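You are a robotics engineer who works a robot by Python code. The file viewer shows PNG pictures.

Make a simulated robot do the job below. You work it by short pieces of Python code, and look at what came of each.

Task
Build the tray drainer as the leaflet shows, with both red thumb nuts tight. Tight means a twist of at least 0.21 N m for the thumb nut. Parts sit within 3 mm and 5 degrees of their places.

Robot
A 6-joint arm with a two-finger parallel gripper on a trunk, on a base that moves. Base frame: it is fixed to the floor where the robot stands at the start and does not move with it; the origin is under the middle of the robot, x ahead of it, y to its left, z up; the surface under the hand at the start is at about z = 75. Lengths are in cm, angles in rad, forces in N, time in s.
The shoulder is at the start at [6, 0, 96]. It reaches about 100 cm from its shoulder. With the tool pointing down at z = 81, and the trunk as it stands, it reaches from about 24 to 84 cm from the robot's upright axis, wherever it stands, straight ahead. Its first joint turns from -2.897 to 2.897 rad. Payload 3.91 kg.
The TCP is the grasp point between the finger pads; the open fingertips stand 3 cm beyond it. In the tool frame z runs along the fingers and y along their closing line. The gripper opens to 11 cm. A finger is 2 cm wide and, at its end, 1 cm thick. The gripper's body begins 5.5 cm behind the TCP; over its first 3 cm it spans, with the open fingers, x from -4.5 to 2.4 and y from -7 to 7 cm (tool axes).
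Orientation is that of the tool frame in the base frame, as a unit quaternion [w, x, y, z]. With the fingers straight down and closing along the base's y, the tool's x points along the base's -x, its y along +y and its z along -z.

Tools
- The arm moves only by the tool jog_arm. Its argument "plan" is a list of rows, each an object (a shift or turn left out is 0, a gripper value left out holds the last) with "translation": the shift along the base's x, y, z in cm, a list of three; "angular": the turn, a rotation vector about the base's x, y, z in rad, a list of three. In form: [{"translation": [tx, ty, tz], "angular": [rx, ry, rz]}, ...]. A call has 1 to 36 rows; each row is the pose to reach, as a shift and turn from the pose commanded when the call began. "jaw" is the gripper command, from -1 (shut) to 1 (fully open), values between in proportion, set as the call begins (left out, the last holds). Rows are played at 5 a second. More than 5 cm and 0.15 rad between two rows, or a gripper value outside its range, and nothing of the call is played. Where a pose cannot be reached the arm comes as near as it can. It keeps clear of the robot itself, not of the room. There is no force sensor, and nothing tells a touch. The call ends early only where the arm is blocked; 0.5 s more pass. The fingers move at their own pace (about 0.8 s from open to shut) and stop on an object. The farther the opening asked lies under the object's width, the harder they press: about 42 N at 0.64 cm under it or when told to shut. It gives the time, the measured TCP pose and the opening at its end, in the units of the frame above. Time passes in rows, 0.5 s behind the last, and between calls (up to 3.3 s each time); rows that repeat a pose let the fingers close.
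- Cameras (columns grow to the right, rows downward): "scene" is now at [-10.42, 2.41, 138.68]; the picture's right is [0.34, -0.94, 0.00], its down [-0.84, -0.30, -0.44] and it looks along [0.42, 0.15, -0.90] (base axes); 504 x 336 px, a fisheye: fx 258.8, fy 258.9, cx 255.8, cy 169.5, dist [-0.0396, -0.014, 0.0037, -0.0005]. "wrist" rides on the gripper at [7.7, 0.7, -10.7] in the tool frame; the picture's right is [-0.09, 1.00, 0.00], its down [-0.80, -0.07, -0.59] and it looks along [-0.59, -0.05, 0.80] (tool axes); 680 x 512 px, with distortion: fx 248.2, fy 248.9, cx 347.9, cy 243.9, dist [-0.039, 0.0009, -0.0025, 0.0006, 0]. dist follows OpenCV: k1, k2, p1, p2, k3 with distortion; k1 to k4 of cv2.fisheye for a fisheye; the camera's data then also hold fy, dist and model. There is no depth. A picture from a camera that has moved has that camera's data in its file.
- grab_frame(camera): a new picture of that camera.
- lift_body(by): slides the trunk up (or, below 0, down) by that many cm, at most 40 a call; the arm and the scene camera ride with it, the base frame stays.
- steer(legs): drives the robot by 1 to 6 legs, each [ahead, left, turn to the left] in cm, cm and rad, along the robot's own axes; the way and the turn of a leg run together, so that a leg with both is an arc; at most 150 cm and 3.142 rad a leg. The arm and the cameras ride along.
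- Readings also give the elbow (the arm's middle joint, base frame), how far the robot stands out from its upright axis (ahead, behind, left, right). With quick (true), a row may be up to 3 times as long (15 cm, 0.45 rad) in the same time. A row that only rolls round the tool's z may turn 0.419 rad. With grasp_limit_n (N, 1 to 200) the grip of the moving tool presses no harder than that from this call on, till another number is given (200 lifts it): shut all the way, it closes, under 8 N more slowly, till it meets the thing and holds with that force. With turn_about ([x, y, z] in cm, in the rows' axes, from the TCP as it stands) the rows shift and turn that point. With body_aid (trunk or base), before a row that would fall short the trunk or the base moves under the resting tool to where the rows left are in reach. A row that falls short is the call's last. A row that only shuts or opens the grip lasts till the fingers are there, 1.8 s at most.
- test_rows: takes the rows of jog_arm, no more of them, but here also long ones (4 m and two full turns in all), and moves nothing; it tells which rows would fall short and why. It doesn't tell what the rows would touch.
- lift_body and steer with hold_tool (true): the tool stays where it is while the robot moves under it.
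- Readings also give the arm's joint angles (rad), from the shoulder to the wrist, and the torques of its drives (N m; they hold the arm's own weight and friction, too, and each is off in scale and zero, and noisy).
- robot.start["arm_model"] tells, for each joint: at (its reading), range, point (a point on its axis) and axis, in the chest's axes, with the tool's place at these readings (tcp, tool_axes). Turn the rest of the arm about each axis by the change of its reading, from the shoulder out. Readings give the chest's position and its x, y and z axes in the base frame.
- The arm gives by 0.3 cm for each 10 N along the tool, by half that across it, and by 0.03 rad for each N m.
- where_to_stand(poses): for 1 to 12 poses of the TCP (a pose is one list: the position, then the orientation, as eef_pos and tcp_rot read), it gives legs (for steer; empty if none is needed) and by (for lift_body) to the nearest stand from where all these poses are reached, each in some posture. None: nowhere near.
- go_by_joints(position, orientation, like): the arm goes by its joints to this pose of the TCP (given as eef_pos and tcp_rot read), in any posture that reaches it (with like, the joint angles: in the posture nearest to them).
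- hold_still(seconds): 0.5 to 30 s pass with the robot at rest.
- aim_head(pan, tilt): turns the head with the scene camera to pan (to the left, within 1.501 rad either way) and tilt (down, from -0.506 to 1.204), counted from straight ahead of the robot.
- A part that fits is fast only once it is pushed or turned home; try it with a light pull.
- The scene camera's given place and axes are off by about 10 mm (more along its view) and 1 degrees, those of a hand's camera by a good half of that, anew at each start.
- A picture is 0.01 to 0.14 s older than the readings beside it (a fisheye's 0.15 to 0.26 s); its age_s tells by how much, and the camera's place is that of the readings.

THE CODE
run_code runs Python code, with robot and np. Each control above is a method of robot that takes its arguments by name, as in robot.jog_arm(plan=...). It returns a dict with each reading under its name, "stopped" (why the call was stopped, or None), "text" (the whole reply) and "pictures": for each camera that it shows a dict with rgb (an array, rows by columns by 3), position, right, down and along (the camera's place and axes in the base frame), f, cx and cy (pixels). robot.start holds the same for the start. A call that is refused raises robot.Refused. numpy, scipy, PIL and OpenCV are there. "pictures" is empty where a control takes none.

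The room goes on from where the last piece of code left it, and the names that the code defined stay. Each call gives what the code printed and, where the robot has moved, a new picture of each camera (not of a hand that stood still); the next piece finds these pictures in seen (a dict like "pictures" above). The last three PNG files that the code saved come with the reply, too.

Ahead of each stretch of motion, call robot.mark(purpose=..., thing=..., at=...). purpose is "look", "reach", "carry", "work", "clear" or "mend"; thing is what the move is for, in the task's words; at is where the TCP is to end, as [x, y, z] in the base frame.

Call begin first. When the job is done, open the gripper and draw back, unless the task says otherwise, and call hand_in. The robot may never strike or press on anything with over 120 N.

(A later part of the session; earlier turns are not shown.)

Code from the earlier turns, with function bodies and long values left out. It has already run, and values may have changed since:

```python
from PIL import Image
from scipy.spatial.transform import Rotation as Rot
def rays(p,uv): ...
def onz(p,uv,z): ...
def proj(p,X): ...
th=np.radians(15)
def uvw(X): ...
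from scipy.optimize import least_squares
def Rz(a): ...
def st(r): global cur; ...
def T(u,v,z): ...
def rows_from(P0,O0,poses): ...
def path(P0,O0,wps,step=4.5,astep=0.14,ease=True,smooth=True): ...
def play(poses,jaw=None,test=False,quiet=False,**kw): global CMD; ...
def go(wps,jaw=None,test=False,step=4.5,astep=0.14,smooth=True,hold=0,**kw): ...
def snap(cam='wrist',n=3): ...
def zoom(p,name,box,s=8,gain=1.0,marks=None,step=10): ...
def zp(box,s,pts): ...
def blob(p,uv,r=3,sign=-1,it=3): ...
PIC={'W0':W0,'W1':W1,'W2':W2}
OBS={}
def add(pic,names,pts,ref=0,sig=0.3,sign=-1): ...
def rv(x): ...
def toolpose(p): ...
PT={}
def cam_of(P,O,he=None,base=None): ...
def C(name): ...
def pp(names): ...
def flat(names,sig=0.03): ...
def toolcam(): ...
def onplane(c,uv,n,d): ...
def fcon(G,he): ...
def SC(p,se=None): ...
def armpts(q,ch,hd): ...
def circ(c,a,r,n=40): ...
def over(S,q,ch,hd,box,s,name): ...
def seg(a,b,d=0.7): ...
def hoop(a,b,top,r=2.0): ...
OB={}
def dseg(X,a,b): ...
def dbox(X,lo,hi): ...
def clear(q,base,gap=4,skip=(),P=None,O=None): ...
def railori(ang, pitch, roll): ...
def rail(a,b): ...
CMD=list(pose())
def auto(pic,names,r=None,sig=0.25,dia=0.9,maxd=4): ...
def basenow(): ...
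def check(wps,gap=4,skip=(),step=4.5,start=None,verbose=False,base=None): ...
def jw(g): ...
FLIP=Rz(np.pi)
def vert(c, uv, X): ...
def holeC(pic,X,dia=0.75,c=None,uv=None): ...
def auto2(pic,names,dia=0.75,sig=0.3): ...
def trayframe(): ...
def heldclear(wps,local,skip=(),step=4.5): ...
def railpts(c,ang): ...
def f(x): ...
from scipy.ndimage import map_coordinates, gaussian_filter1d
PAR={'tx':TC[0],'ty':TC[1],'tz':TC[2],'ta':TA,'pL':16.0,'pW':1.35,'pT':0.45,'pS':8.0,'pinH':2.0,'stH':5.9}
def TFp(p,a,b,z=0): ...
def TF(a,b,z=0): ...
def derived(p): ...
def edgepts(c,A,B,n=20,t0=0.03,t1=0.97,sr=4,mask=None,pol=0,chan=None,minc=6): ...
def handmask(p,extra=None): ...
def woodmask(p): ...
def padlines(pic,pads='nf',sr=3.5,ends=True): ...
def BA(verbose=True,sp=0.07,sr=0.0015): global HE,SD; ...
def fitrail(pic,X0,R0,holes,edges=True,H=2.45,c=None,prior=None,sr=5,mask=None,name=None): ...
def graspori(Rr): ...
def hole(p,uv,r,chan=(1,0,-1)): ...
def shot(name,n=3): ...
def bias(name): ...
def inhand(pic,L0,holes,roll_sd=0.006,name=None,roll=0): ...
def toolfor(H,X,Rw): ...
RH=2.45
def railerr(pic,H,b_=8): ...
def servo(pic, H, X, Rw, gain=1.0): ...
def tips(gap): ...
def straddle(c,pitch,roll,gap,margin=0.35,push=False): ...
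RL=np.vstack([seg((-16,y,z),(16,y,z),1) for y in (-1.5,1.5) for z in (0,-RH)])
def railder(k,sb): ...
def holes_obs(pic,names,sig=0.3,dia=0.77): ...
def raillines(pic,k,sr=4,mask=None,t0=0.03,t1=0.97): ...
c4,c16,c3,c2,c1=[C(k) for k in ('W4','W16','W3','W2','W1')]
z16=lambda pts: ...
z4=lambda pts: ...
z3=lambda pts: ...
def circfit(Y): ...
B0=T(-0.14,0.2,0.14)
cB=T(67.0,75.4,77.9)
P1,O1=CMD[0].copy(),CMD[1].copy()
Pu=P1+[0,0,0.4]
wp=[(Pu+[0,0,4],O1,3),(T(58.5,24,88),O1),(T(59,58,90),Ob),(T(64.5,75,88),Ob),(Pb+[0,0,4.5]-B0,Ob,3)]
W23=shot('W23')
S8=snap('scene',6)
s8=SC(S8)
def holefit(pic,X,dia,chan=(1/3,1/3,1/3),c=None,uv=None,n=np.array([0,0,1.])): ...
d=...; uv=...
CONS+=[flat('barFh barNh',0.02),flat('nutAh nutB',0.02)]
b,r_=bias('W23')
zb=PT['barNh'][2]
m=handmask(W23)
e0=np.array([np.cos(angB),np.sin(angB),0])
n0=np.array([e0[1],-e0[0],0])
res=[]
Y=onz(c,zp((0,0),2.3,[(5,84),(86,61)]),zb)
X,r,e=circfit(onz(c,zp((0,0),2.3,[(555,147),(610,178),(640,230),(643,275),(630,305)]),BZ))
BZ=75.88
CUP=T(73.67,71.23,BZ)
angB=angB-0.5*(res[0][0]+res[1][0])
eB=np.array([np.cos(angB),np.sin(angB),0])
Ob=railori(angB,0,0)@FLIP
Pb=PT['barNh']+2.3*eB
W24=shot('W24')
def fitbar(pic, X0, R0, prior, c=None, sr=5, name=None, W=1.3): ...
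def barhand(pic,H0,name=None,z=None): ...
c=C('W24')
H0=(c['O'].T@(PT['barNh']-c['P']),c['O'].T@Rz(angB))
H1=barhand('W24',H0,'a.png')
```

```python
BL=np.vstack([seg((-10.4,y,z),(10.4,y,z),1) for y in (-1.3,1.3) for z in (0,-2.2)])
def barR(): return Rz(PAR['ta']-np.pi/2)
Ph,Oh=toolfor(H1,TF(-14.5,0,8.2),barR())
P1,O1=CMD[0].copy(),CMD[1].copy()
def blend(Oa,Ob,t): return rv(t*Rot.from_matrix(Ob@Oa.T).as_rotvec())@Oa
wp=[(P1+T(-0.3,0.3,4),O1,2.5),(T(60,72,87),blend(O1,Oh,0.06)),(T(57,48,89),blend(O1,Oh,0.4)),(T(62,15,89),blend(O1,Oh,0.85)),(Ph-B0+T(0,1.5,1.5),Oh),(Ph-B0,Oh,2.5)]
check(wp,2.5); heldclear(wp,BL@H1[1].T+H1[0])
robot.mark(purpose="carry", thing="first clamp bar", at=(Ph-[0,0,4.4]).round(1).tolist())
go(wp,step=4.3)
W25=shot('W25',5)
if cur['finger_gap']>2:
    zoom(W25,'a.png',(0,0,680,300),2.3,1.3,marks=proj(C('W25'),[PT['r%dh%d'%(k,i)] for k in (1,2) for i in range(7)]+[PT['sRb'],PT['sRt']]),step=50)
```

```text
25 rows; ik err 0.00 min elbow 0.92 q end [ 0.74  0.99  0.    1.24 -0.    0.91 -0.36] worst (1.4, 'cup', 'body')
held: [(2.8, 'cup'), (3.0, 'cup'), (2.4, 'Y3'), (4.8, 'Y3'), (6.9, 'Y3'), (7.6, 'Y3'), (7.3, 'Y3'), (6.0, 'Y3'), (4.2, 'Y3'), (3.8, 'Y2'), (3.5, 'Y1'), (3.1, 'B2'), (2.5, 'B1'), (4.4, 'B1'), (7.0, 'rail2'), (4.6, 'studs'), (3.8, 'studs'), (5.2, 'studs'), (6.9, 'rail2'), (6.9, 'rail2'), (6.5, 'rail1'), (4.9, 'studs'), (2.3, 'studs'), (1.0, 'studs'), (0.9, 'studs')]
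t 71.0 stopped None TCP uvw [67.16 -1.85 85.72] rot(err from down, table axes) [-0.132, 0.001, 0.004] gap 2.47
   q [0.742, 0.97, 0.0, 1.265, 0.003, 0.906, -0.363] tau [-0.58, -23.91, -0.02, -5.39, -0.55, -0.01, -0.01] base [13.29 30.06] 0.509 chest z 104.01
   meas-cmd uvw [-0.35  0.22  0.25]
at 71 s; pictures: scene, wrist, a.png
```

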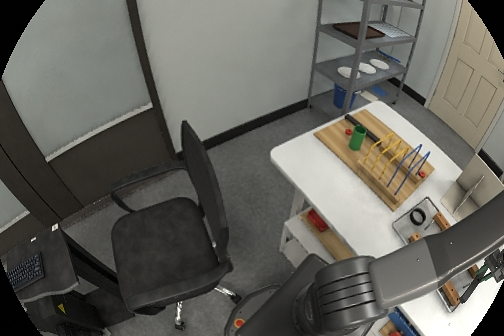

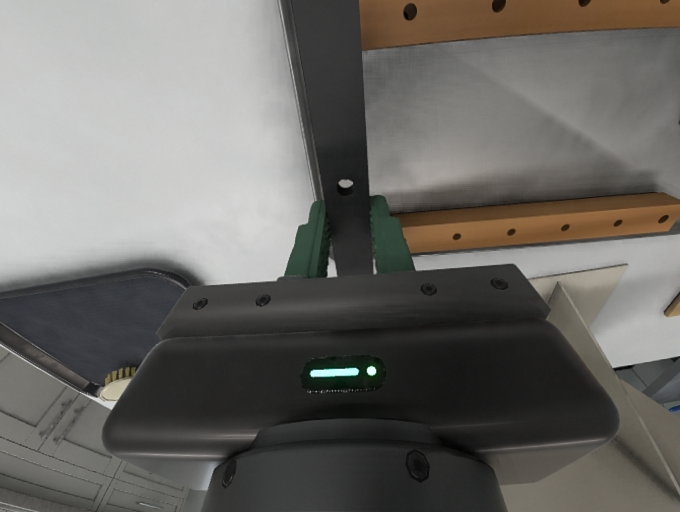

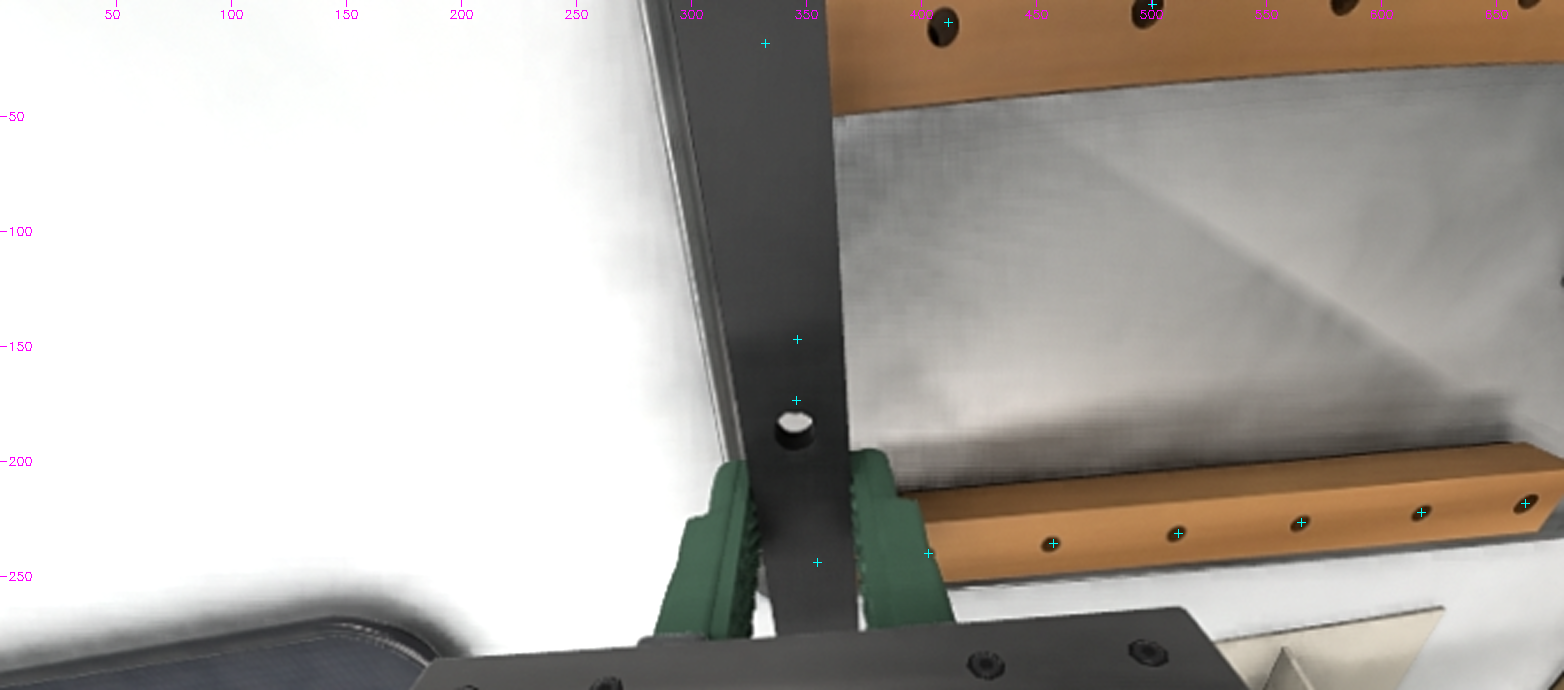

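```python
holes_obs('W25','r1h2 r1h3 r1h4 r1h5 r2h1'); holes_obs('W25','r1h6',dia=0.92)
E=np.vstack([raillines('W25','r1',t0=0.2,t1=0.95),raillines('W25','r2',t0=0.14,t1=0.6)])
BA('W25'); bias('W25')
def ringpts(p,c,X,n,r,sr=2.5,N=36,minc=1.0,chan=(1/3,1/3,1/3)):
    g=p['rgb'].astype(np.float32)@np.array(chan,np.float32); Y=circ(X,n,r,N); U=proj(c,Y); u0=proj(c,X)[0]; out=[]
    for i in range(N):
        t=U[(i+1)%N]-U[i-1]; nn=np.array([t[1],-t[0]]); nn/=np.linalg.norm(nn); s=np.arange(-sr-2,sr+2.01,0.25)
        pr=map_coordinates(g,[U[i,1]+s*nn[1],U[i,0]+s*nn[0]],order=1,mode='nearest'); gr=np.abs(gaussian_filter1d(pr,2.5,order=1)*4); gr[np.abs(s)>sr]=0; k=gr.argmax()
        if gr[k]>minc and abs(s[k])<sr-0.2: out.append(U[i]+nn*s[k])
    return np.array(out)
def ringfit(p,c,X,n,r,sr=2.5,fixr=False,mask=None,**kw):
    for it in range(2):
        u=ringpts(p,c,X,n,r,sr if it==0 else 1.8,**kw)
        if mask is not None: u=u[mask[u[:,1].astype(int).clip(0,511),u[:,0].astype(int).clip(0,679)]==0]
        e1=np.cross(n,[0.1,1,0.05]); e1/=np.linalg.norm(e1); E=np.stack([e1,np.cross(n,e1)],1); Y=(onplane(c,u,n,X@n)-X)@E
        s=least_squares(lambda x: np.r_[np.linalg.norm(Y-x[:2],axis=1)-x[2],(x[2]-r)*(10 if fixr else 0.01)],[0,0,r],loss='soft_l1',f_scale=0.015); X=X+E@s.x[:2]
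    return X,s.x[2],u
for k in ('W24','W25'):
    X,r,u=ringfit(PIC[k],toolcam(),H1[0],H1[1][:,2],0.48); print(k,X.round(3).tolist(),r,len(u))
    g=PIC[k]['rgb'].astype(float).mean(2)
    print([ (np.round(edgepts(dict(toolcam(),rgb=PIC[k]['rgb']),H1[0]+H1[1]@[x,s*1.3,0],H1[0]+H1[1]@[x+0.5,s*1.3,0],3,sr=4,minc=2)[:,0].mean(),1)) for x in (-7,-3) for s in (-1,1)])
def barerr(pic,H,a_):
    c=C(pic); X=c['P']+c['O']@H[0]; Rw=c['O']@H[1]; e=np.array([np.cos(PAR['ta']),np.sin(PAR['ta']),0]); n=np.array([e[1],-e[0],0])
    Y=X-1.35*Rw[:,2]-TF(a_,0,RH); print(' hole along %.3f across %.3f underside over rails %.2f yaw %.4f pitch %.4f roll %.4f'%(Y@e,Y@n,Y[2],Rw[:,0]@e,Rw[2,0],Rw[2,1]))
barerr('W25',H1,-14.5)
a=zoom(W24,None,(310,160,390,215),9,2.0); b_=zoom(W25,None,(310,160,390,215),9,2.0); Image.fromarray(np.hstack([a,b_])).save('a.png')
```

```text
r1h2 [-1.1  0.6] 0.8; r1h3 [-0.9  0.5] 0.8; r1h4 [-0.6  0.5] 0.8; r1h5 [-0.1  0.2] 0.85; r2h1 [-2.2  2.4] 0.76; 
r1h6 [ 0.3 -0.1] 0.99; 
HE [0.1886, -0.0147, -0.7322, -0.0007, 0.0024, 0.0082] cost 54.8 DS {0: array([-0.01,  0.16,  0.01]), 1: array([-0.  ,  0.06, -0.01])}
tray uvw [66.99 12.8  76.01] yaw -0.1357 {'tx': (61.392, 0.032), 'ty': (29.705, 0.042), 'tz': (76.01, 0.053), 'ta': (1.697, 0.001), 'pL': (15.981, 0.018), 'pW': (1.296, 0.004), 'pT': (0.579, 0.012), 'pS': (7.999, 0.007), 'pinH': (1.909, 0.069), 'stH': (5.642, 0.132), 'r1a': (0.027, 0.038), 'r1b': (-0.028, 0.025), 'r1t': (-0.0, 0.001), 'r1z': (2.451, 0.035), 'r2a': (0.006, 0.04), 'r2b': (0.016, 0.029), 'r2t': (-0.001, 0.002), 'r2z': (2.454, 0.044)}
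W25 rms 0.16 dp [-0.05, 0.07, -0.01] [-0.0012, 0.0002, -0.0024] [] [('r1Rb', 'r1Lb', 48, -0.04, 0.05)]
W25 true-cmd uvw [-0.4   0.3   0.25] rot [0.0035, 0.0013, 0.0029]
W24 [2.379, 0.01, 1.424] 0.4904629816372627 36
[np.float64(295.3), np.float64(362.0), np.float64(312.8), np.float64(365.8)]
W25 [2.359, -0.002, 1.424] 0.48676209638242096 31
[np.float64(295.8), np.float64(359.9), np.float64(313.2), np.float64(365.7)]
 hole along 0.088 across -0.288 underside over rails 4.49 yaw 0.0028 pitch -0.0018 roll 0.0033
at 71 s; pictures: a.png
```

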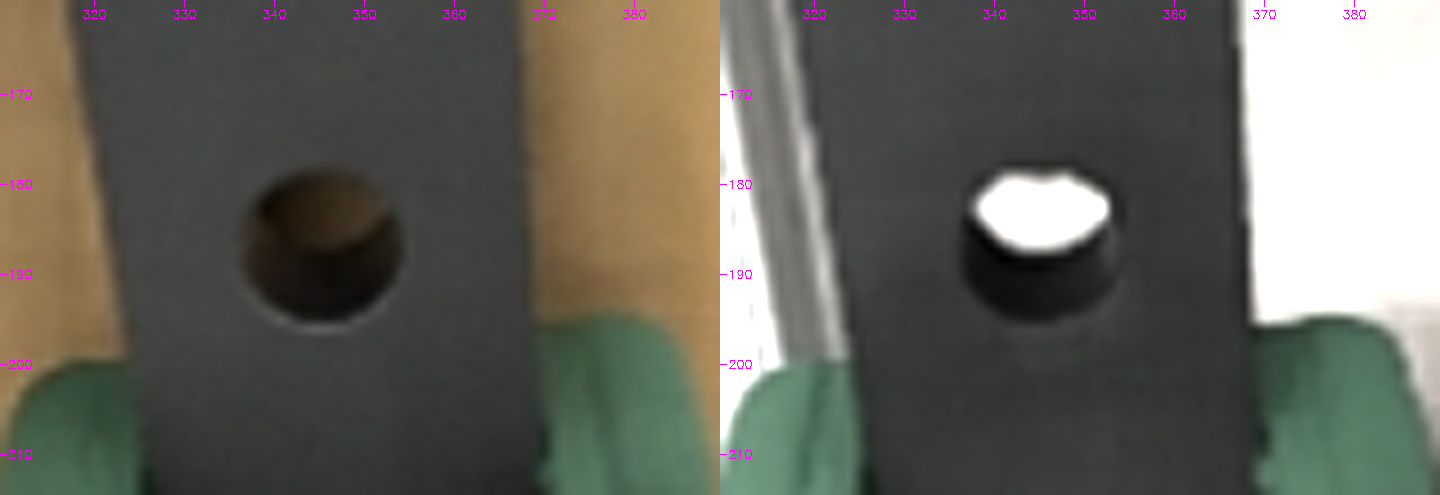

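```python
H1=(np.array([2.37,0.0,1.424]),H1[1])
Pc,Oc=servo('W25',H1,TF(-14.5,0,RH+1.35+2.6),barR(),0.8)
go([(np.r_[Pc[:2],CMD[0][2]-0.7],Oc,0.7),(Pc,Oc,0.45)])
W26=shot('W26'); holes_obs('W26','r1h2 r1h3 r1h4'); raillines('W26','r1',t0=0.2,t1=0.8); BA('W26'); b,_=bias('W26'); barerr('W26',H1,-14.5)
zoom(W26,'a.png',(290,140,410,230),9,1.5)
```

```text
t 72.4 stopped None TCP uvw [67.62 -2.12 84.27] rot(err from down, table axes) [-0.134, 0.009, 0.004] gap 2.47
   q [0.74, 1.011, 0.0, 1.237, 0.0, 0.906, -0.358] tau [0.37, -17.67, -0.42, -3.18, -0.24, -0.59, -0.16] base [13.3  30.07] 0.509 chest z 104.08
   meas-cmd uvw [-0.15  0.07  0.68]
r1h2 [-2.2  0.2] 0.8; r1h3 [-2.1  0. ] 0.8; r1h4 [-2.  -0.1] 0.78; 
HE [0.2012, -0.0094, -0.7525, -0.0008, 0.0024, 0.0083] cost 57.5 DS {0: array([-0.  ,  0.14,  0.01]), 1: array([-0.  ,  0.05, -0.01])}
tray uvw [66.98 12.79 76.03] yaw -0.1358 {'tx': (61.388, 0.03), 'ty': (29.685, 0.04), 'tz': (76.027, 0.052), 'ta': (1.697, 0.001), 'pL': (15.982, 0.018), 'pW': (1.296, 0.004), 'pT': (0.58, 0.012), 'pS': (8.0, 0.007), 'pinH': (1.91, 0.069), 'stH': (5.643, 0.133), 'r1a': (0.018, 0.038), 'r1b': (-0.029, 0.024), 'r1t': (-0.001, 0.001), 'r1z': (2.448, 0.034), 'r2a': (-0.001, 0.04), 'r2b': (0.016, 0.029), 'r2t': (-0.001, 0.002), 'r2z': (2.452, 0.043)}
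W26 rms 0.14 dp [-0.02, 0.12, 0.02] [0.0005, -0.0, -0.0004] [] [('r1Rb', 'r1Lb', 48, -0.07, 0.07)]
W26 true-cmd uvw [-0.15  0.19  0.7 ] rot [0.0074, 0.0103, 0.0056]
 hole along -0.053 across 0.250 underside over rails 3.06 yaw 0.0033 pitch -0.0098 roll 0.0033
at 72 s; pictures: scene, wrist, a.png
```

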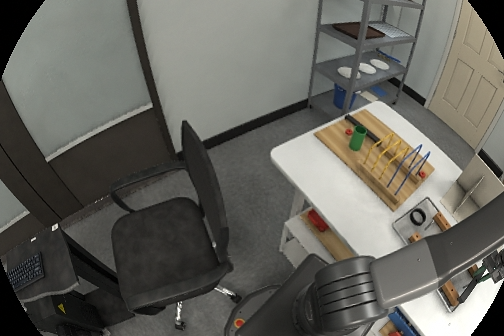

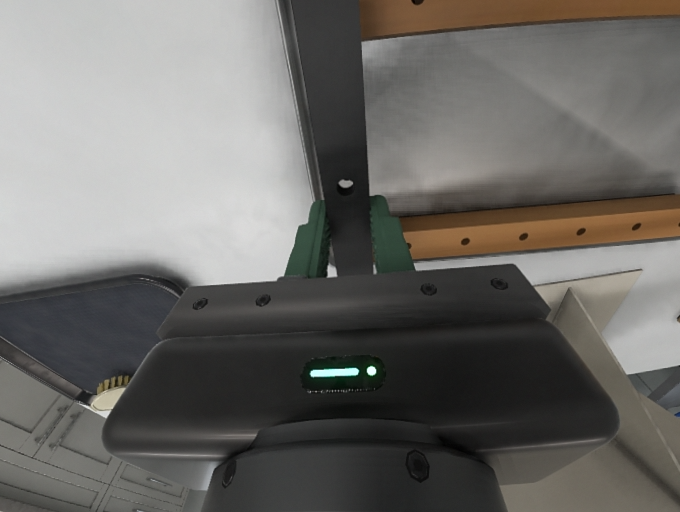

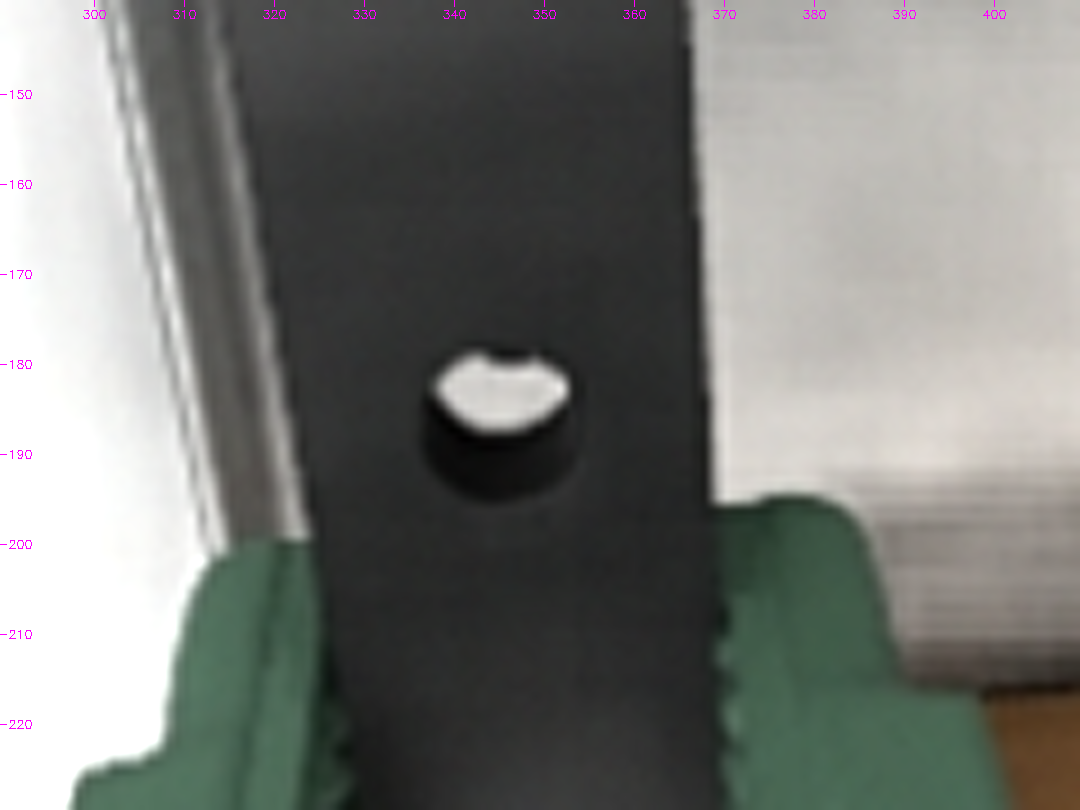

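```python
def TD(a_,b_,z=0): return TF(a_,b_,z)-TF(0,0,0)
P1,O1=CMD[0].copy(),CMD[1].copy(); O2=Rz(0.002)@O1
play([(P1+TD(0,0,0.4),O1),(P1+TD(0.02,-0.12,0.4),O2),(P1+TD(0.04,-0.24,0.35),O2),(P1+TD(0.04,-0.24,0.2),O2),(P1+TD(0.04,-0.24,-0.05),O2)])
W27=shot('W27'); holes_obs('W27','r1h2 r1h3 r1h4'); raillines('W27','r1',t0=0.2,t1=0.8); BA('W27'); b,_=bias('W27'); barerr('W27',H1,-14.5)
zoom(W27,'a.png',(290,140,410,230),9,1.5)
```

```text
t 74.0 stopped None TCP uvw [67.38 -2.01 83.71] rot(err from down, table axes) [-0.134, 0.001, 0.006] gap 2.47
   q [0.744, 1.009, 0.0, 1.257, 0.005, 0.876, -0.365] tau [0.37, -24.45, 0.0, -5.16, -0.52, -0.02, -0.14] base [13.3  30.06] 0.509 chest z 104.08
   meas-cmd uvw [-0.17  0.11  0.17]
r1h2 [-0.5  0.3] 0.79; r1h3 [-0.2  0.2] 0.8; r1h4 [0.1 0.1] 0.79; 
HE [0.2029, -0.006, -0.7564, -0.0008, 0.0025, 0.0083] cost 58.5 DS {0: array([-0.  ,  0.14,  0.01]), 1: array([-0.01,  0.04, -0.01])}
tray uvw [66.98 12.78 76.03] yaw -0.1358 {'tx': (61.386, 0.03), 'ty': (29.681, 0.039), 'tz': (76.032, 0.052), 'ta': (1.697, 0.001), 'pL': (15.982, 0.018), 'pW': (1.296, 0.004), 'pT': (0.579, 0.012), 'pS': (8.0, 0.007), 'pinH': (1.91, 0.069), 'stH': (5.644, 0.133), 'r1a': (0.015, 0.037), 'r1b': (-0.03, 0.024), 'r1t': (-0.001, 0.001), 'r1z': (2.452, 0.034), 'r2a': (-0.003, 0.039), 'r2b': (0.017, 0.029), 'r2t': (-0.001, 0.002), 'r2z': (2.453, 0.043)}
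W27 rms 0.13 dp [0.0, 0.03, -0.02] [-0.0, -0.0, -0.0005] [] [('r1Rb', 'r1Lb', 28, -0.08, 0.05)]
W27 true-cmd uvw [-0.19  0.14  0.17] rot [0.0076, 0.0011, 0.0045]
 hole along -0.063 across -0.000 underside over rails 2.45 yaw 0.0042 pitch -0.0007 roll 0.0048
at 74 s; pictures: scene, wrist, a.png
```

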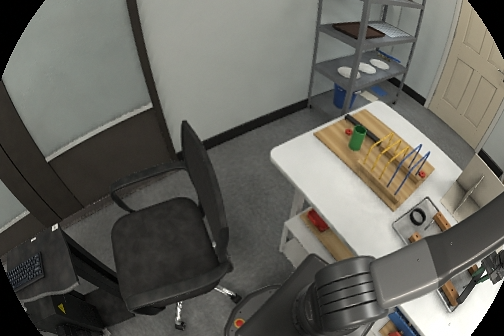

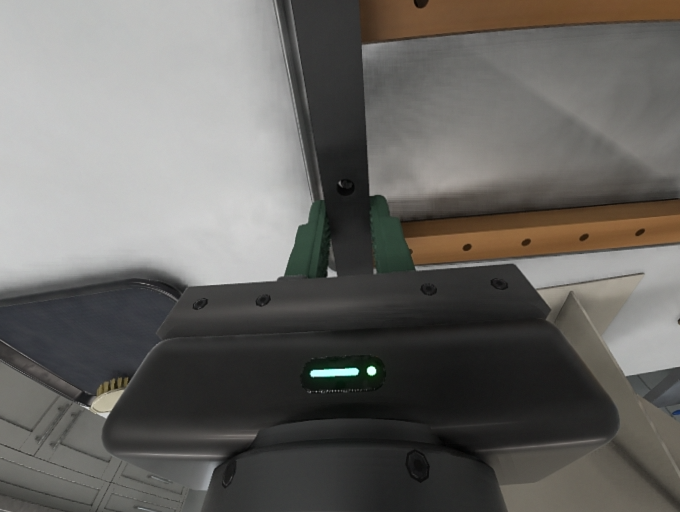

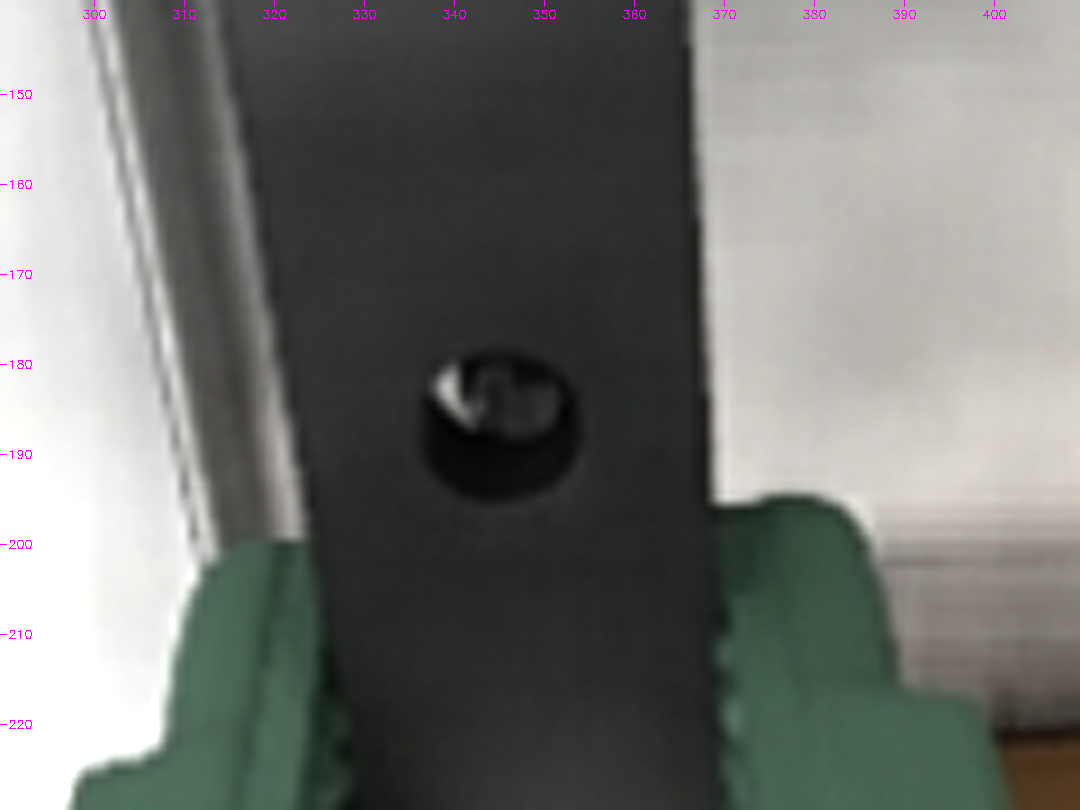

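```python
P1,O1=CMD[0].copy(),CMD[1].copy()
robot.mark(purpose="work", thing="first clamp bar", at=(P1-[0,0,2.45]).round(1).tolist())
go([(P1+TD(0.05,0,-2.7),Rz(0.003)@O1,0.6)])
W28=shot('W28'); holes_obs('W28','r1h2 r1h3 r1h4'); raillines('W28','r1',t0=0.2,t1=0.8); BA('W28'); b,_=bias('W28'); barerr('W28',H1,-14.5)
zoom(W28,'a.png',(290,140,410,230),9,1.5)
```

```text
t 75.6 stopped None TCP uvw [67.48 -2.   81.03] rot(err from down, table axes) [-0.134, 0.002, 0.002] gap 2.47
   q [0.74, 1.054, 0.0, 1.257, 0.002, 0.831, -0.36] tau [-0.21, -23.81, -0.49, -4.69, -0.38, 0.23, -0.07] base [13.3  30.06] 0.509 chest z 104.07
   meas-cmd uvw [-0.07  0.07  0.19]
r1h2 [-2.   3.2] 0.2; r1h3 [-1.5  0.3] 0.8; r1h4 [-1.5  0.4] 0.79; 
HE [0.2101, -0.0054, -0.7661, -0.0008, 0.0024, 0.0083] cost 59.7 DS {0: array([0.  , 0.13, 0.01]), 1: array([-0.  ,  0.04, -0.01])}
tray uvw [66.98 12.77 76.04] yaw -0.1358 {'tx': (61.388, 0.029), 'ty': (29.673, 0.038), 'tz': (76.039, 0.051), 'ta': (1.697, 0.001), 'pL': (15.983, 0.018), 'pW': (1.296, 0.004), 'pT': (0.58, 0.012), 'pS': (8.0, 0.007), 'pinH': (1.91, 0.069), 'stH': (5.644, 0.133), 'r1a': (0.013, 0.037), 'r1b': (-0.03, 0.024), 'r1t': (-0.001, 0.001), 'r1z': (2.449, 0.033), 'r2a': (-0.005, 0.039), 'r2b': (0.016, 0.029), 'r2t': (-0.001, 0.002), 'r2z': (2.452, 0.043)}
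W28 rms 0.14 dp [-0.04, 0.05, 0.03] [0.0003, -0.0001, 0.0002] [] [('r1Rb', 'r1Lb', 25, -0.08, 0.04)]
W28 true-cmd uvw [-0.13  0.14  0.25] rot [0.0048, 0.0029, 0.0023]
 hole along -0.005 across 0.054 underside over rails -0.17 yaw 0.0050 pitch -0.0020 roll 0.0018
at 76 s; pictures: scene, wrist, a.png
```

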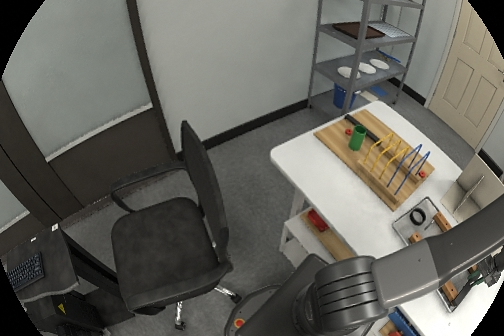

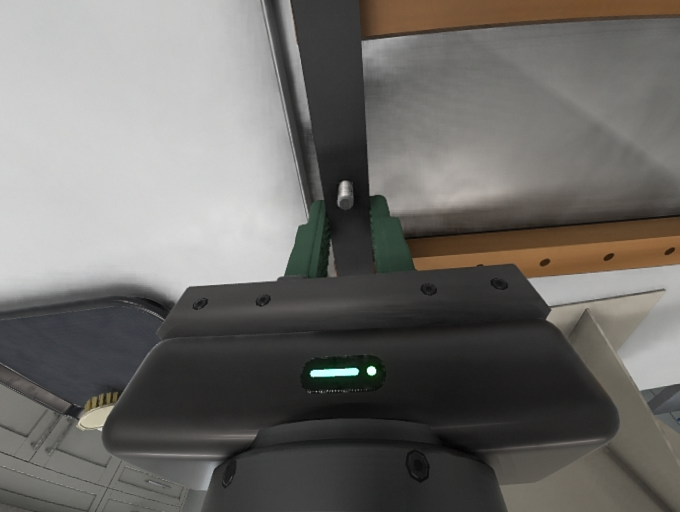

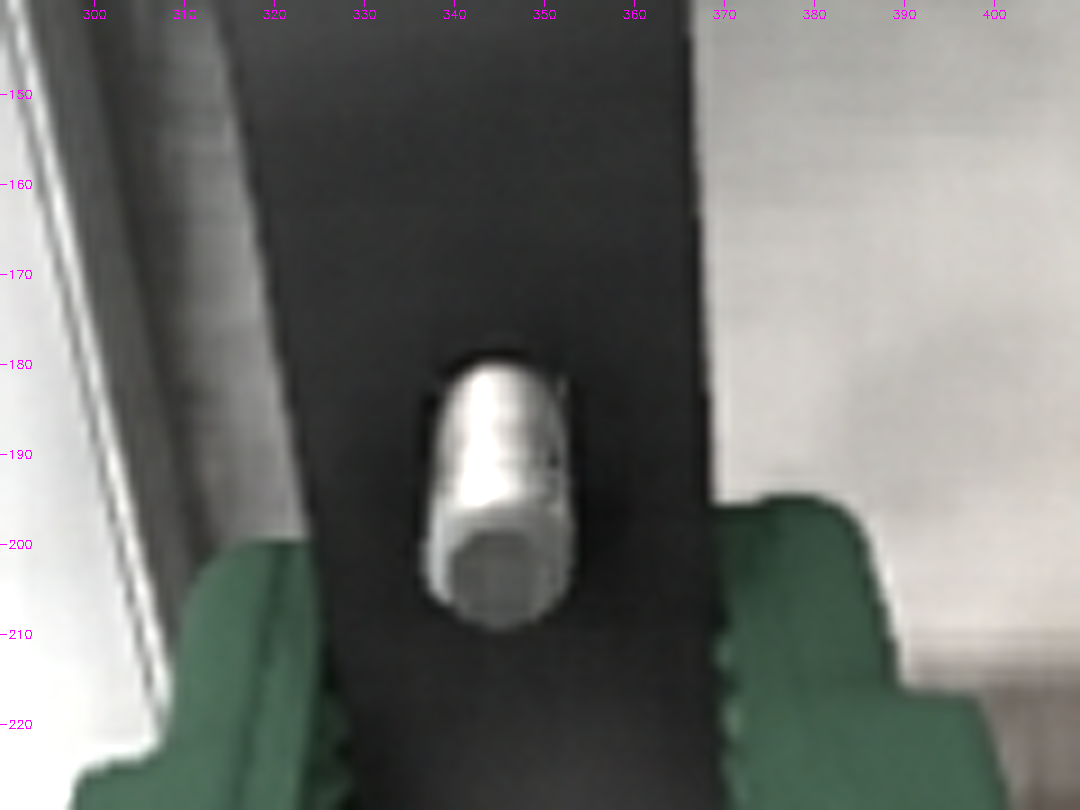

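```python
c=C('W28'); print('stud top',vert(c,(344.8,203.5),TF(-14.5,0)))
c0=C('W0'); 
for z in (77.0,77.4,77.8):
    X,r,e=circfit(onz(c0,zp((295,85),6,[(1480,480),(1440,580),(1350,625),(1290,612)]),z)); X1,r1,e1=circfit(onz(c1,zp((185,90),6,[(1002,440),(1025,498),(1078,520),(1135,495),(1158,440)]),z)); print(z,uvw(X),r,uvw(X1),r1)
B0=T(-0.15,0.17,0.16)
OB['bar1']=(BL@barR().T+TF(-14.5,0,RH+1.2),0)
cB=PT['barFh'].copy(); d_=cB-T(84.385,65.41,cB[2]); angB=np.arctan2(d_[1],d_[0]); print(angB-th-np.pi/2)
Ob=railori(angB,0.16,0)@FLIP; Pb=cB+[0,0,-0.6]-Ob[:,2]*2.0; print(uvw(Pb),(tips(3.8)@Ob.T+Pb)[:,2].min())
P1,O1=CMD[0].copy(),CMD[1].copy(); Pu=P1+[0,0,0.1]
wp=[(Pu+[0,0,5],O1,3),(T(70,12,93),blend(O1,Ob,0.2)),(T(77,40,98),blend(O1,Ob,0.6)),(T(82,66,95),Ob),(Pb+T(0,-0.5,8)-B0,Ob),(Pb+[0,0,4]-B0,Ob,2.5)]
check(wp+[(Pb,Ob)],3.8,start=(Pu,O1),skip=('bar1','rail1','rail2'))
robot.mark(purpose="clear", thing="first clamp bar", at=Pu.round(1).tolist())
play([(Pu,O1)],jaw=jw(3.8))
W29=shot('W29')
assert cur['finger_gap']>3.5
robot.mark(purpose="reach", thing="second clamp bar", at=Pb.round(1).tolist())
go(wp)
W30=shot('W30')
zoom(W30,'a.png',(0,0,680,300),2.3,1.6,marks=proj(C('W30'),[PT['nutB'],PT['barFh']]),step=50)
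```

```text
stud top (np.float64(81.72971557169106), np.float64(0.002552633717934112))
77.0 [[70.19 33.09 77.  ]] 3.0643501008478826 [[69.88 32.68 77.  ]] 3.1096783353481148
77.4 [[69.94 32.87 77.4 ]] 3.035934486587823 [[69.74 32.67 77.4 ]] 3.088648004033832
77.8 [[69.7  32.64 77.8 ]] 3.007518872411761 [[69.61 32.65 77.8 ]] 3.067617672749027
-0.014476353007416787
[[84.53 75.42 79.51]] 76.38793284429819
27 rows; ik err 0.00 min elbow 0.26 q end [-0.39  1.5   0.    0.26  0.13  1.29 -0.95] worst (1.6, 'B2', 'fing')
t 76.3 stopped None TCP uvw [67.48 -2.   81.03] rot(err from down, table axes) [-0.134, 0.001, 0.004] gap 3.79
   q [0.742, 1.056, 0.0, 1.255, 0.002, 0.833, -0.361] tau [-0.56, -23.97, 0.09, -5.34, -0.58, 0.14, 0.02] base [13.29 30.06] 0.509 chest z 104.08
   meas-cmd uvw [-0.07  0.07  0.09]
t 82.6 stopped None TCP uvw [84.31 75.24 83.25] rot(err from down, table axes) [1.555, -0.001, 0.159] gap 3.79
   q [-0.394, 1.421, 0.0, 0.318, 0.133, 1.311, -0.944] tau [-0.72, -31.13, 0.19, -7.6, -0.45, -0.04, -0.1] base [13.29 30.06] 0.509 chest z 103.97
   meas-cmd uvw [-0.37 -0.   -0.1 ]
at 83 s; pictures: scene, wrist, a.png
```

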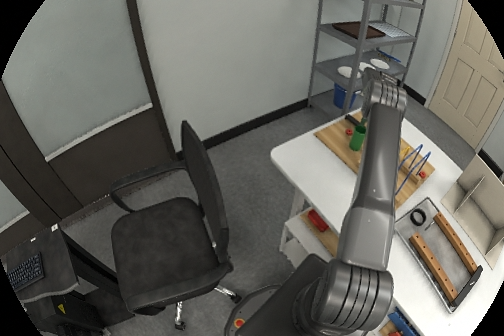

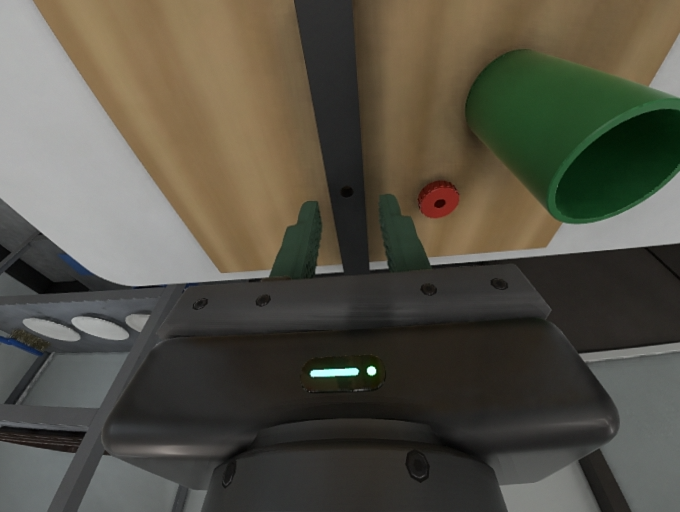

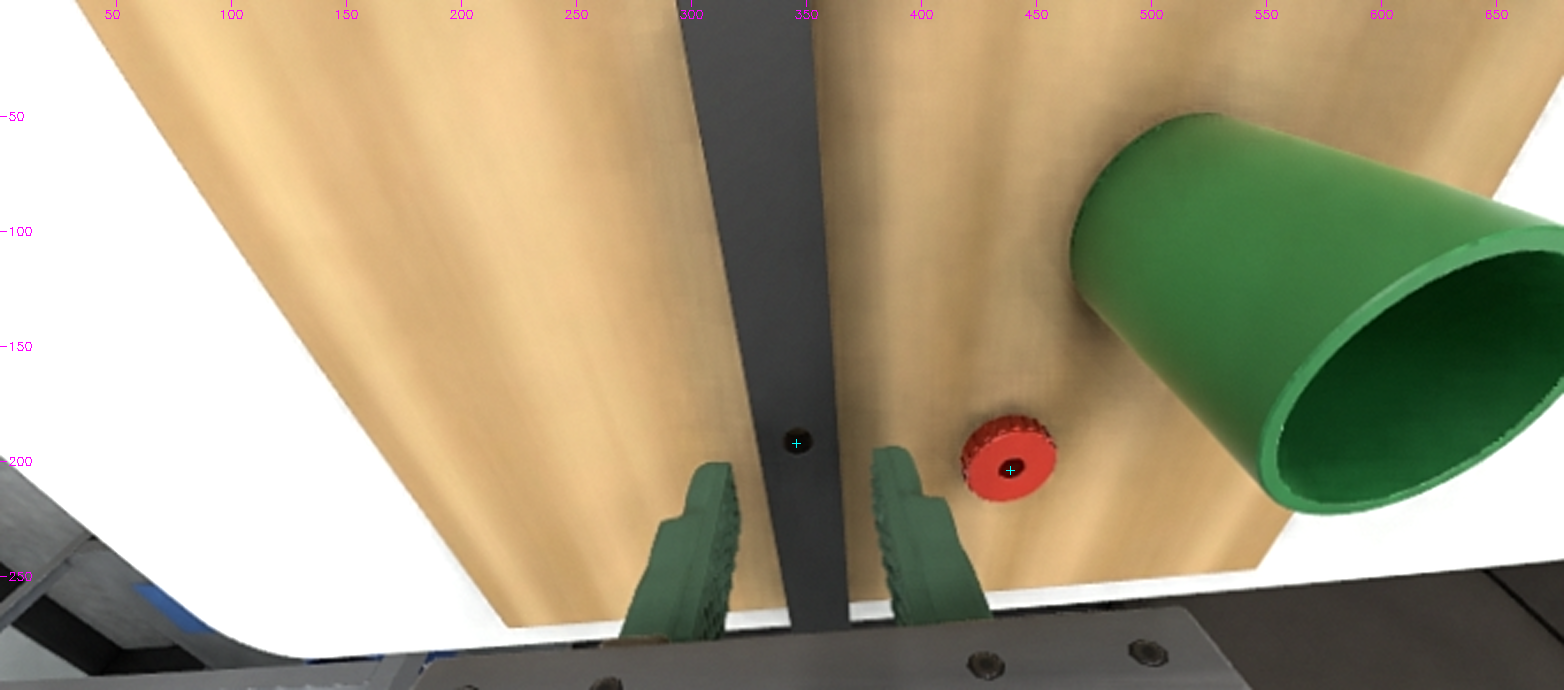

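```python
uv,d,_=holefit('W30',PT['barFh'],0.96,(0,0,1)); OBS[('W30','barFh')]=(uv,0.3)
uv,d,_=holefit('W30',PT['nutB'],0.88,(1,0,0)); OBS[('W30','nutB')]=(uv,0.3)
BA('W30'); b,_=bias('W30'); pp('barFh nutB')
Pb=PT['barFh']+[0,0,-0.38]-Ob[:,2]*2.0
bm=0.5*(b+B0)
go([(Pb-bm,Ob,1.6)])
play([tuple(CMD)]*3,jaw=-1)
W31=shot('W31')
c=C('W31'); H0=(c['O'].T@(PT['barFh']-c['P']),c['O'].T@Rz(angB)); print(H0[0])
H1=barhand('W31',H0,'a.png',z=H0[0][2])
Ph,Oh=toolfor(H1,TF(14.5,0,7.9),barR())
P1,O1=CMD[0].copy(),CMD[1].copy()
wp=[(P1+T(-0.2,0,6),O1,2.5),(T(82.5,74.5,92),O1),(T(78,66,98),blend(O1,Oh,0.25)),(T(72,42,99),blend(O1,Oh,0.85)),(Ph-B0+T(0,1.5,8),Oh),(Ph-B0,Oh,2.2)]
check(wp,2.5); heldclear(wp,BL@H1[1].T+H1[0])
```

```text
HE [0.2089, -0.0067, -0.7646, -0.0008, 0.0024, 0.0082] cost 60.3 DS {0: array([0.  , 0.13, 0.01]), 1: array([-0.  ,  0.04, -0.01])}
tray uvw [66.98 12.77 76.04] yaw -0.1356 {'tx': (61.389, 0.029), 'ty': (29.672, 0.038), 'tz': (76.038, 0.051), 'ta': (1.697, 0.001), 'pL': (15.983, 0.018), 'pW': (1.296, 0.004), 'pT': (0.58, 0.012), 'pS': (8.0, 0.007), 'pinH': (1.91, 0.069), 'stH': (5.643, 0.133), 'r1a': (0.015, 0.037), 'r1b': (-0.03, 0.024), 'r1t': (-0.001, 0.001), 'r1z': (2.449, 0.033), 'r2a': (-0.003, 0.039), 'r2b': (0.016, 0.029), 'r2t': (-0.001, 0.002), 'r2z': (2.452, 0.043)}
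W30 rms 0.05 dp [0.03, 0.04, 0.03] [0.0001, -0.0, 0.0] [] []
W30 true-cmd uvw [-0.3   0.06 -0.02] rot [-0.0013, 0.0035, -0.001]
barFh [84.51 75.72 78.14] [0.04 0.06 0.07]
nutB [77.35 78.11 77.49] [0.05 0.05 0.06]
t 83.9 stopped None TCP uvw [84.55 75.31 79.6 ] rot(err from down, table axes) [1.555, 0.0, 0.16] gap 3.79
   q [-0.394, 1.478, 0.0, 0.293, 0.134, 1.278, -0.948] tau [-0.58, -31.58, -0.28, -7.34, -0.58, -0.08, -0.05] base [13.29 30.06] 0.509 chest z 103.97
   meas-cmd uvw [-0.18  0.02 -0.06]
t 84.8 stopped None TCP uvw [84.49 75.31 79.77] rot(err from down, table axes) [1.558, 0.003, 0.156] gap 2.46
   q [-0.394, 1.477, 0.0, 0.295, 0.134, 1.278, -0.948] tau [-0.7, -31.1, -0.21, -7.65, -0.54, -0.01, -0.01] base [13.29 30.06] 0.509 chest z 103.97
   meas-cmd uvw [-0.24  0.02  0.11]
[-0.14 -0.    1.67]
barfit rms 0.21 dia 0.94 [24, 19] sd [0.0253, 0.0077, 0.0329, 0.0049, 0.0041, 0.0014]
in hand [-0.171, 0.014, 1.687] axis [-0.9876, 0.0053, 0.1567] up [-0.1567, -0.0002, -0.9876]
25 rows; ik err 0.00 min elbow 0.26 q end [ 0.19  0.82  0.    1.67 -0.07  0.5   0.25] worst (1.0, 'studs', 'fing')
held: [(3.6, 'Y3'), (3.6, 'Y3'), (3.6, 'Y3'), (3.4, 'Y3'), (2.8, 'Y3'), (3.1, 'Y3'), (4.8, 'Y3'), (6.0, 'Y2'), (5.8, 'B2'), (3.8, 'B2'), (2.3, 'B2'), (1.8, 'B2'), (1.9, 'B2'), (2.0, 'B2'), (2.1, 'B1'), (2.1, 'B1'), (2.8, 'B1'), (7.0, 'B1'), (10.5, 'studs'), (8.1, 'studs'), (6.4, 'studs'), (4.7, 'studs'), (2.9, 'studs'), (1.2, 'studs'), (0.9, 'studs')]
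at 85 s; pictures: scene, wrist, a.png
```

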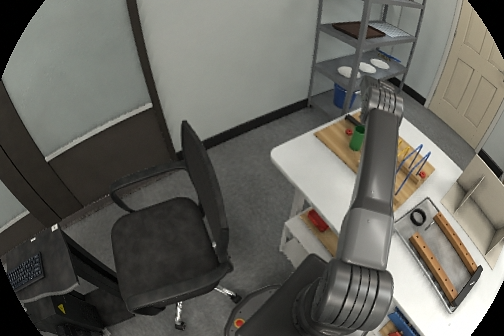

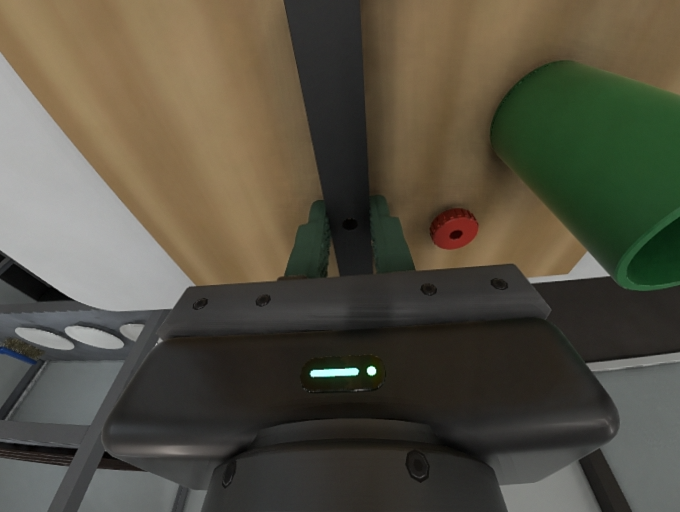

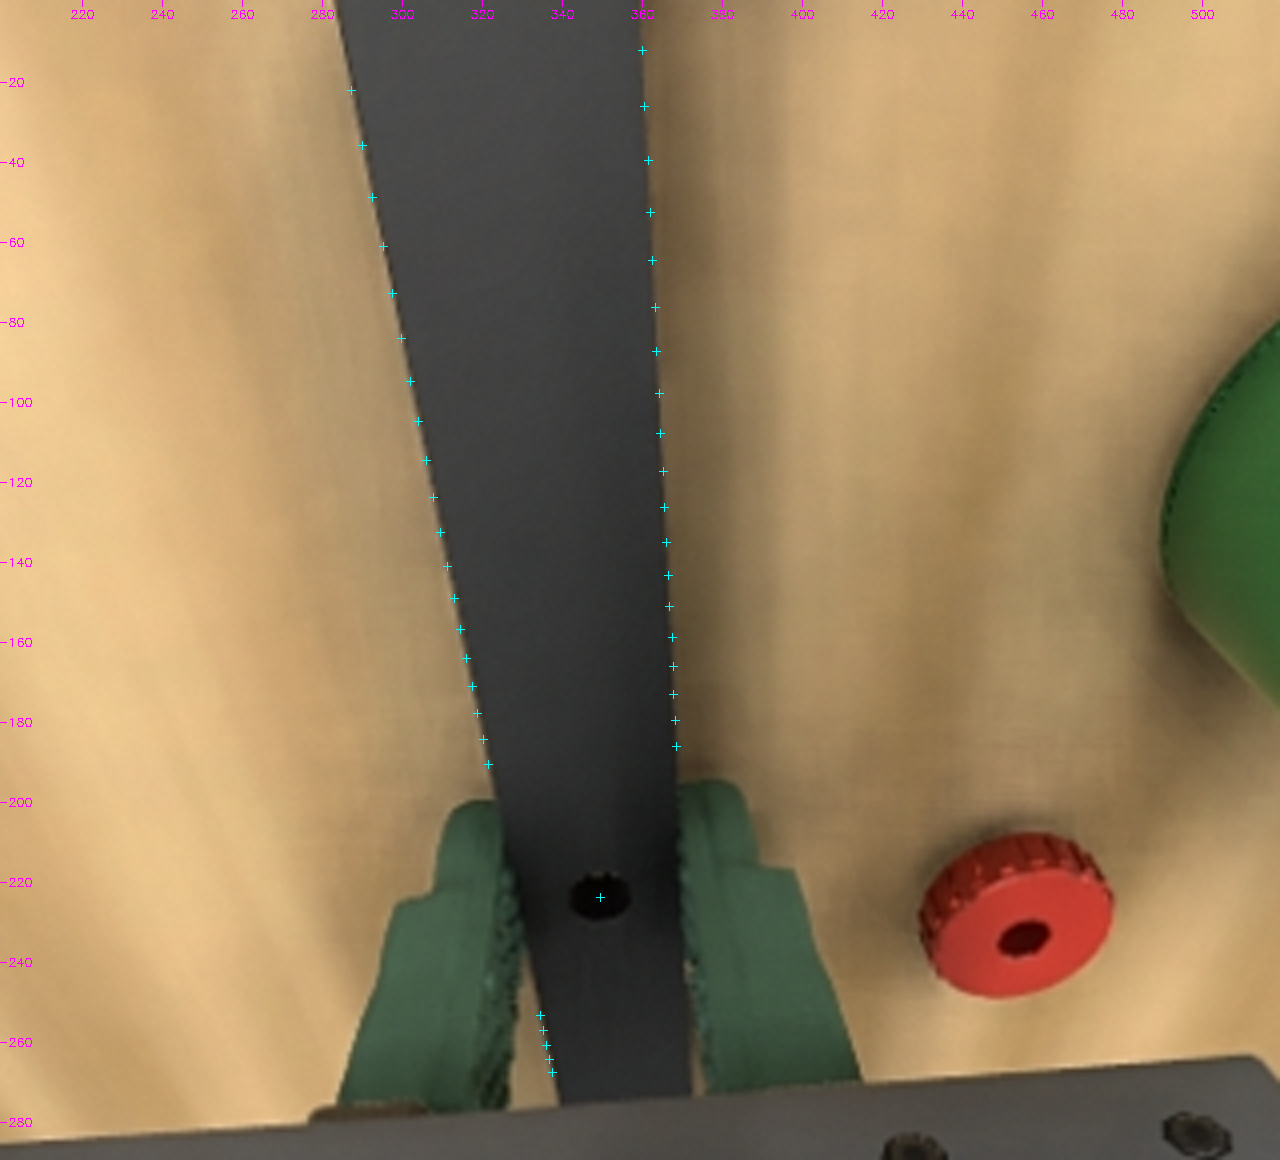

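```python
wp=[(P1+T(-0.2,0,6),O1,2.5),(T(82.5,74.5,92.5),O1),(T(78,66,99.5),blend(O1,Oh,0.25)),(T(72,42,100.3),blend(O1,Oh,0.85)),(Ph-B0+T(0,1.5,8),Oh),(Ph-B0+[0,0,1.2],Oh,2.6),(Ph-B0,Oh,0.9)]
heldclear(wp,BL@H1[1].T+H1[0])
robot.mark(purpose="carry", thing="second clamp bar", at=(Ph-[0,0,4.2]).round(1).tolist())
go(wp,step=4.3)
W32=shot('W32',5)
if cur['finger_gap']>2:
    zoom(W32,'a.png',(0,0,680,300),2.3,1.3,marks=proj(C('W32'),[PT['r%dh%d'%(k,i)] for k in (1,2) for i in range(7)]+[PT['sLb'],PT['sLt']]),step=50)
```

```text
held: [(3.6, 'Y3'), (3.6, 'Y3'), (3.6, 'Y3'), (3.4, 'Y3'), (3.0, 'Y3'), (4.0, 'Y3'), (6.2, 'Y3'), (7.5, 'Y2'), (6.2, 'B2'), (4.4, 'B2'), (3.3, 'B2'), (3.2, 'B2'), (3.3, 'B2'), (3.4, 'B2'), (3.4, 'B1'), (3.4, 'B1'), (4.5, 'B1'), (8.4, 'B1'), (10.3, 'studs'), (7.7, 'studs'), (5.3, 'studs'), (2.9, 'studs'), (1.4, 'studs'), (0.9, 'studs'), (0.9, 'studs')]
t 90.7 stopped None TCP uvw [68.64 27.16 85.3 ] rot(err from down, table axes) [-0.145, -0.153, -0.023] gap 2.46
   q [0.188, 0.813, 0.0, 1.682, -0.07, 0.494, 0.258] tau [-1.04, -18.92, -0.07, -3.66, -0.4, -0.08, -0.09] base [13.29 30.06] 0.509 chest z 104.08
   meas-cmd uvw [-0.02  0.14 -0.12]
at 91 s; pictures: scene, wrist, a.png
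```

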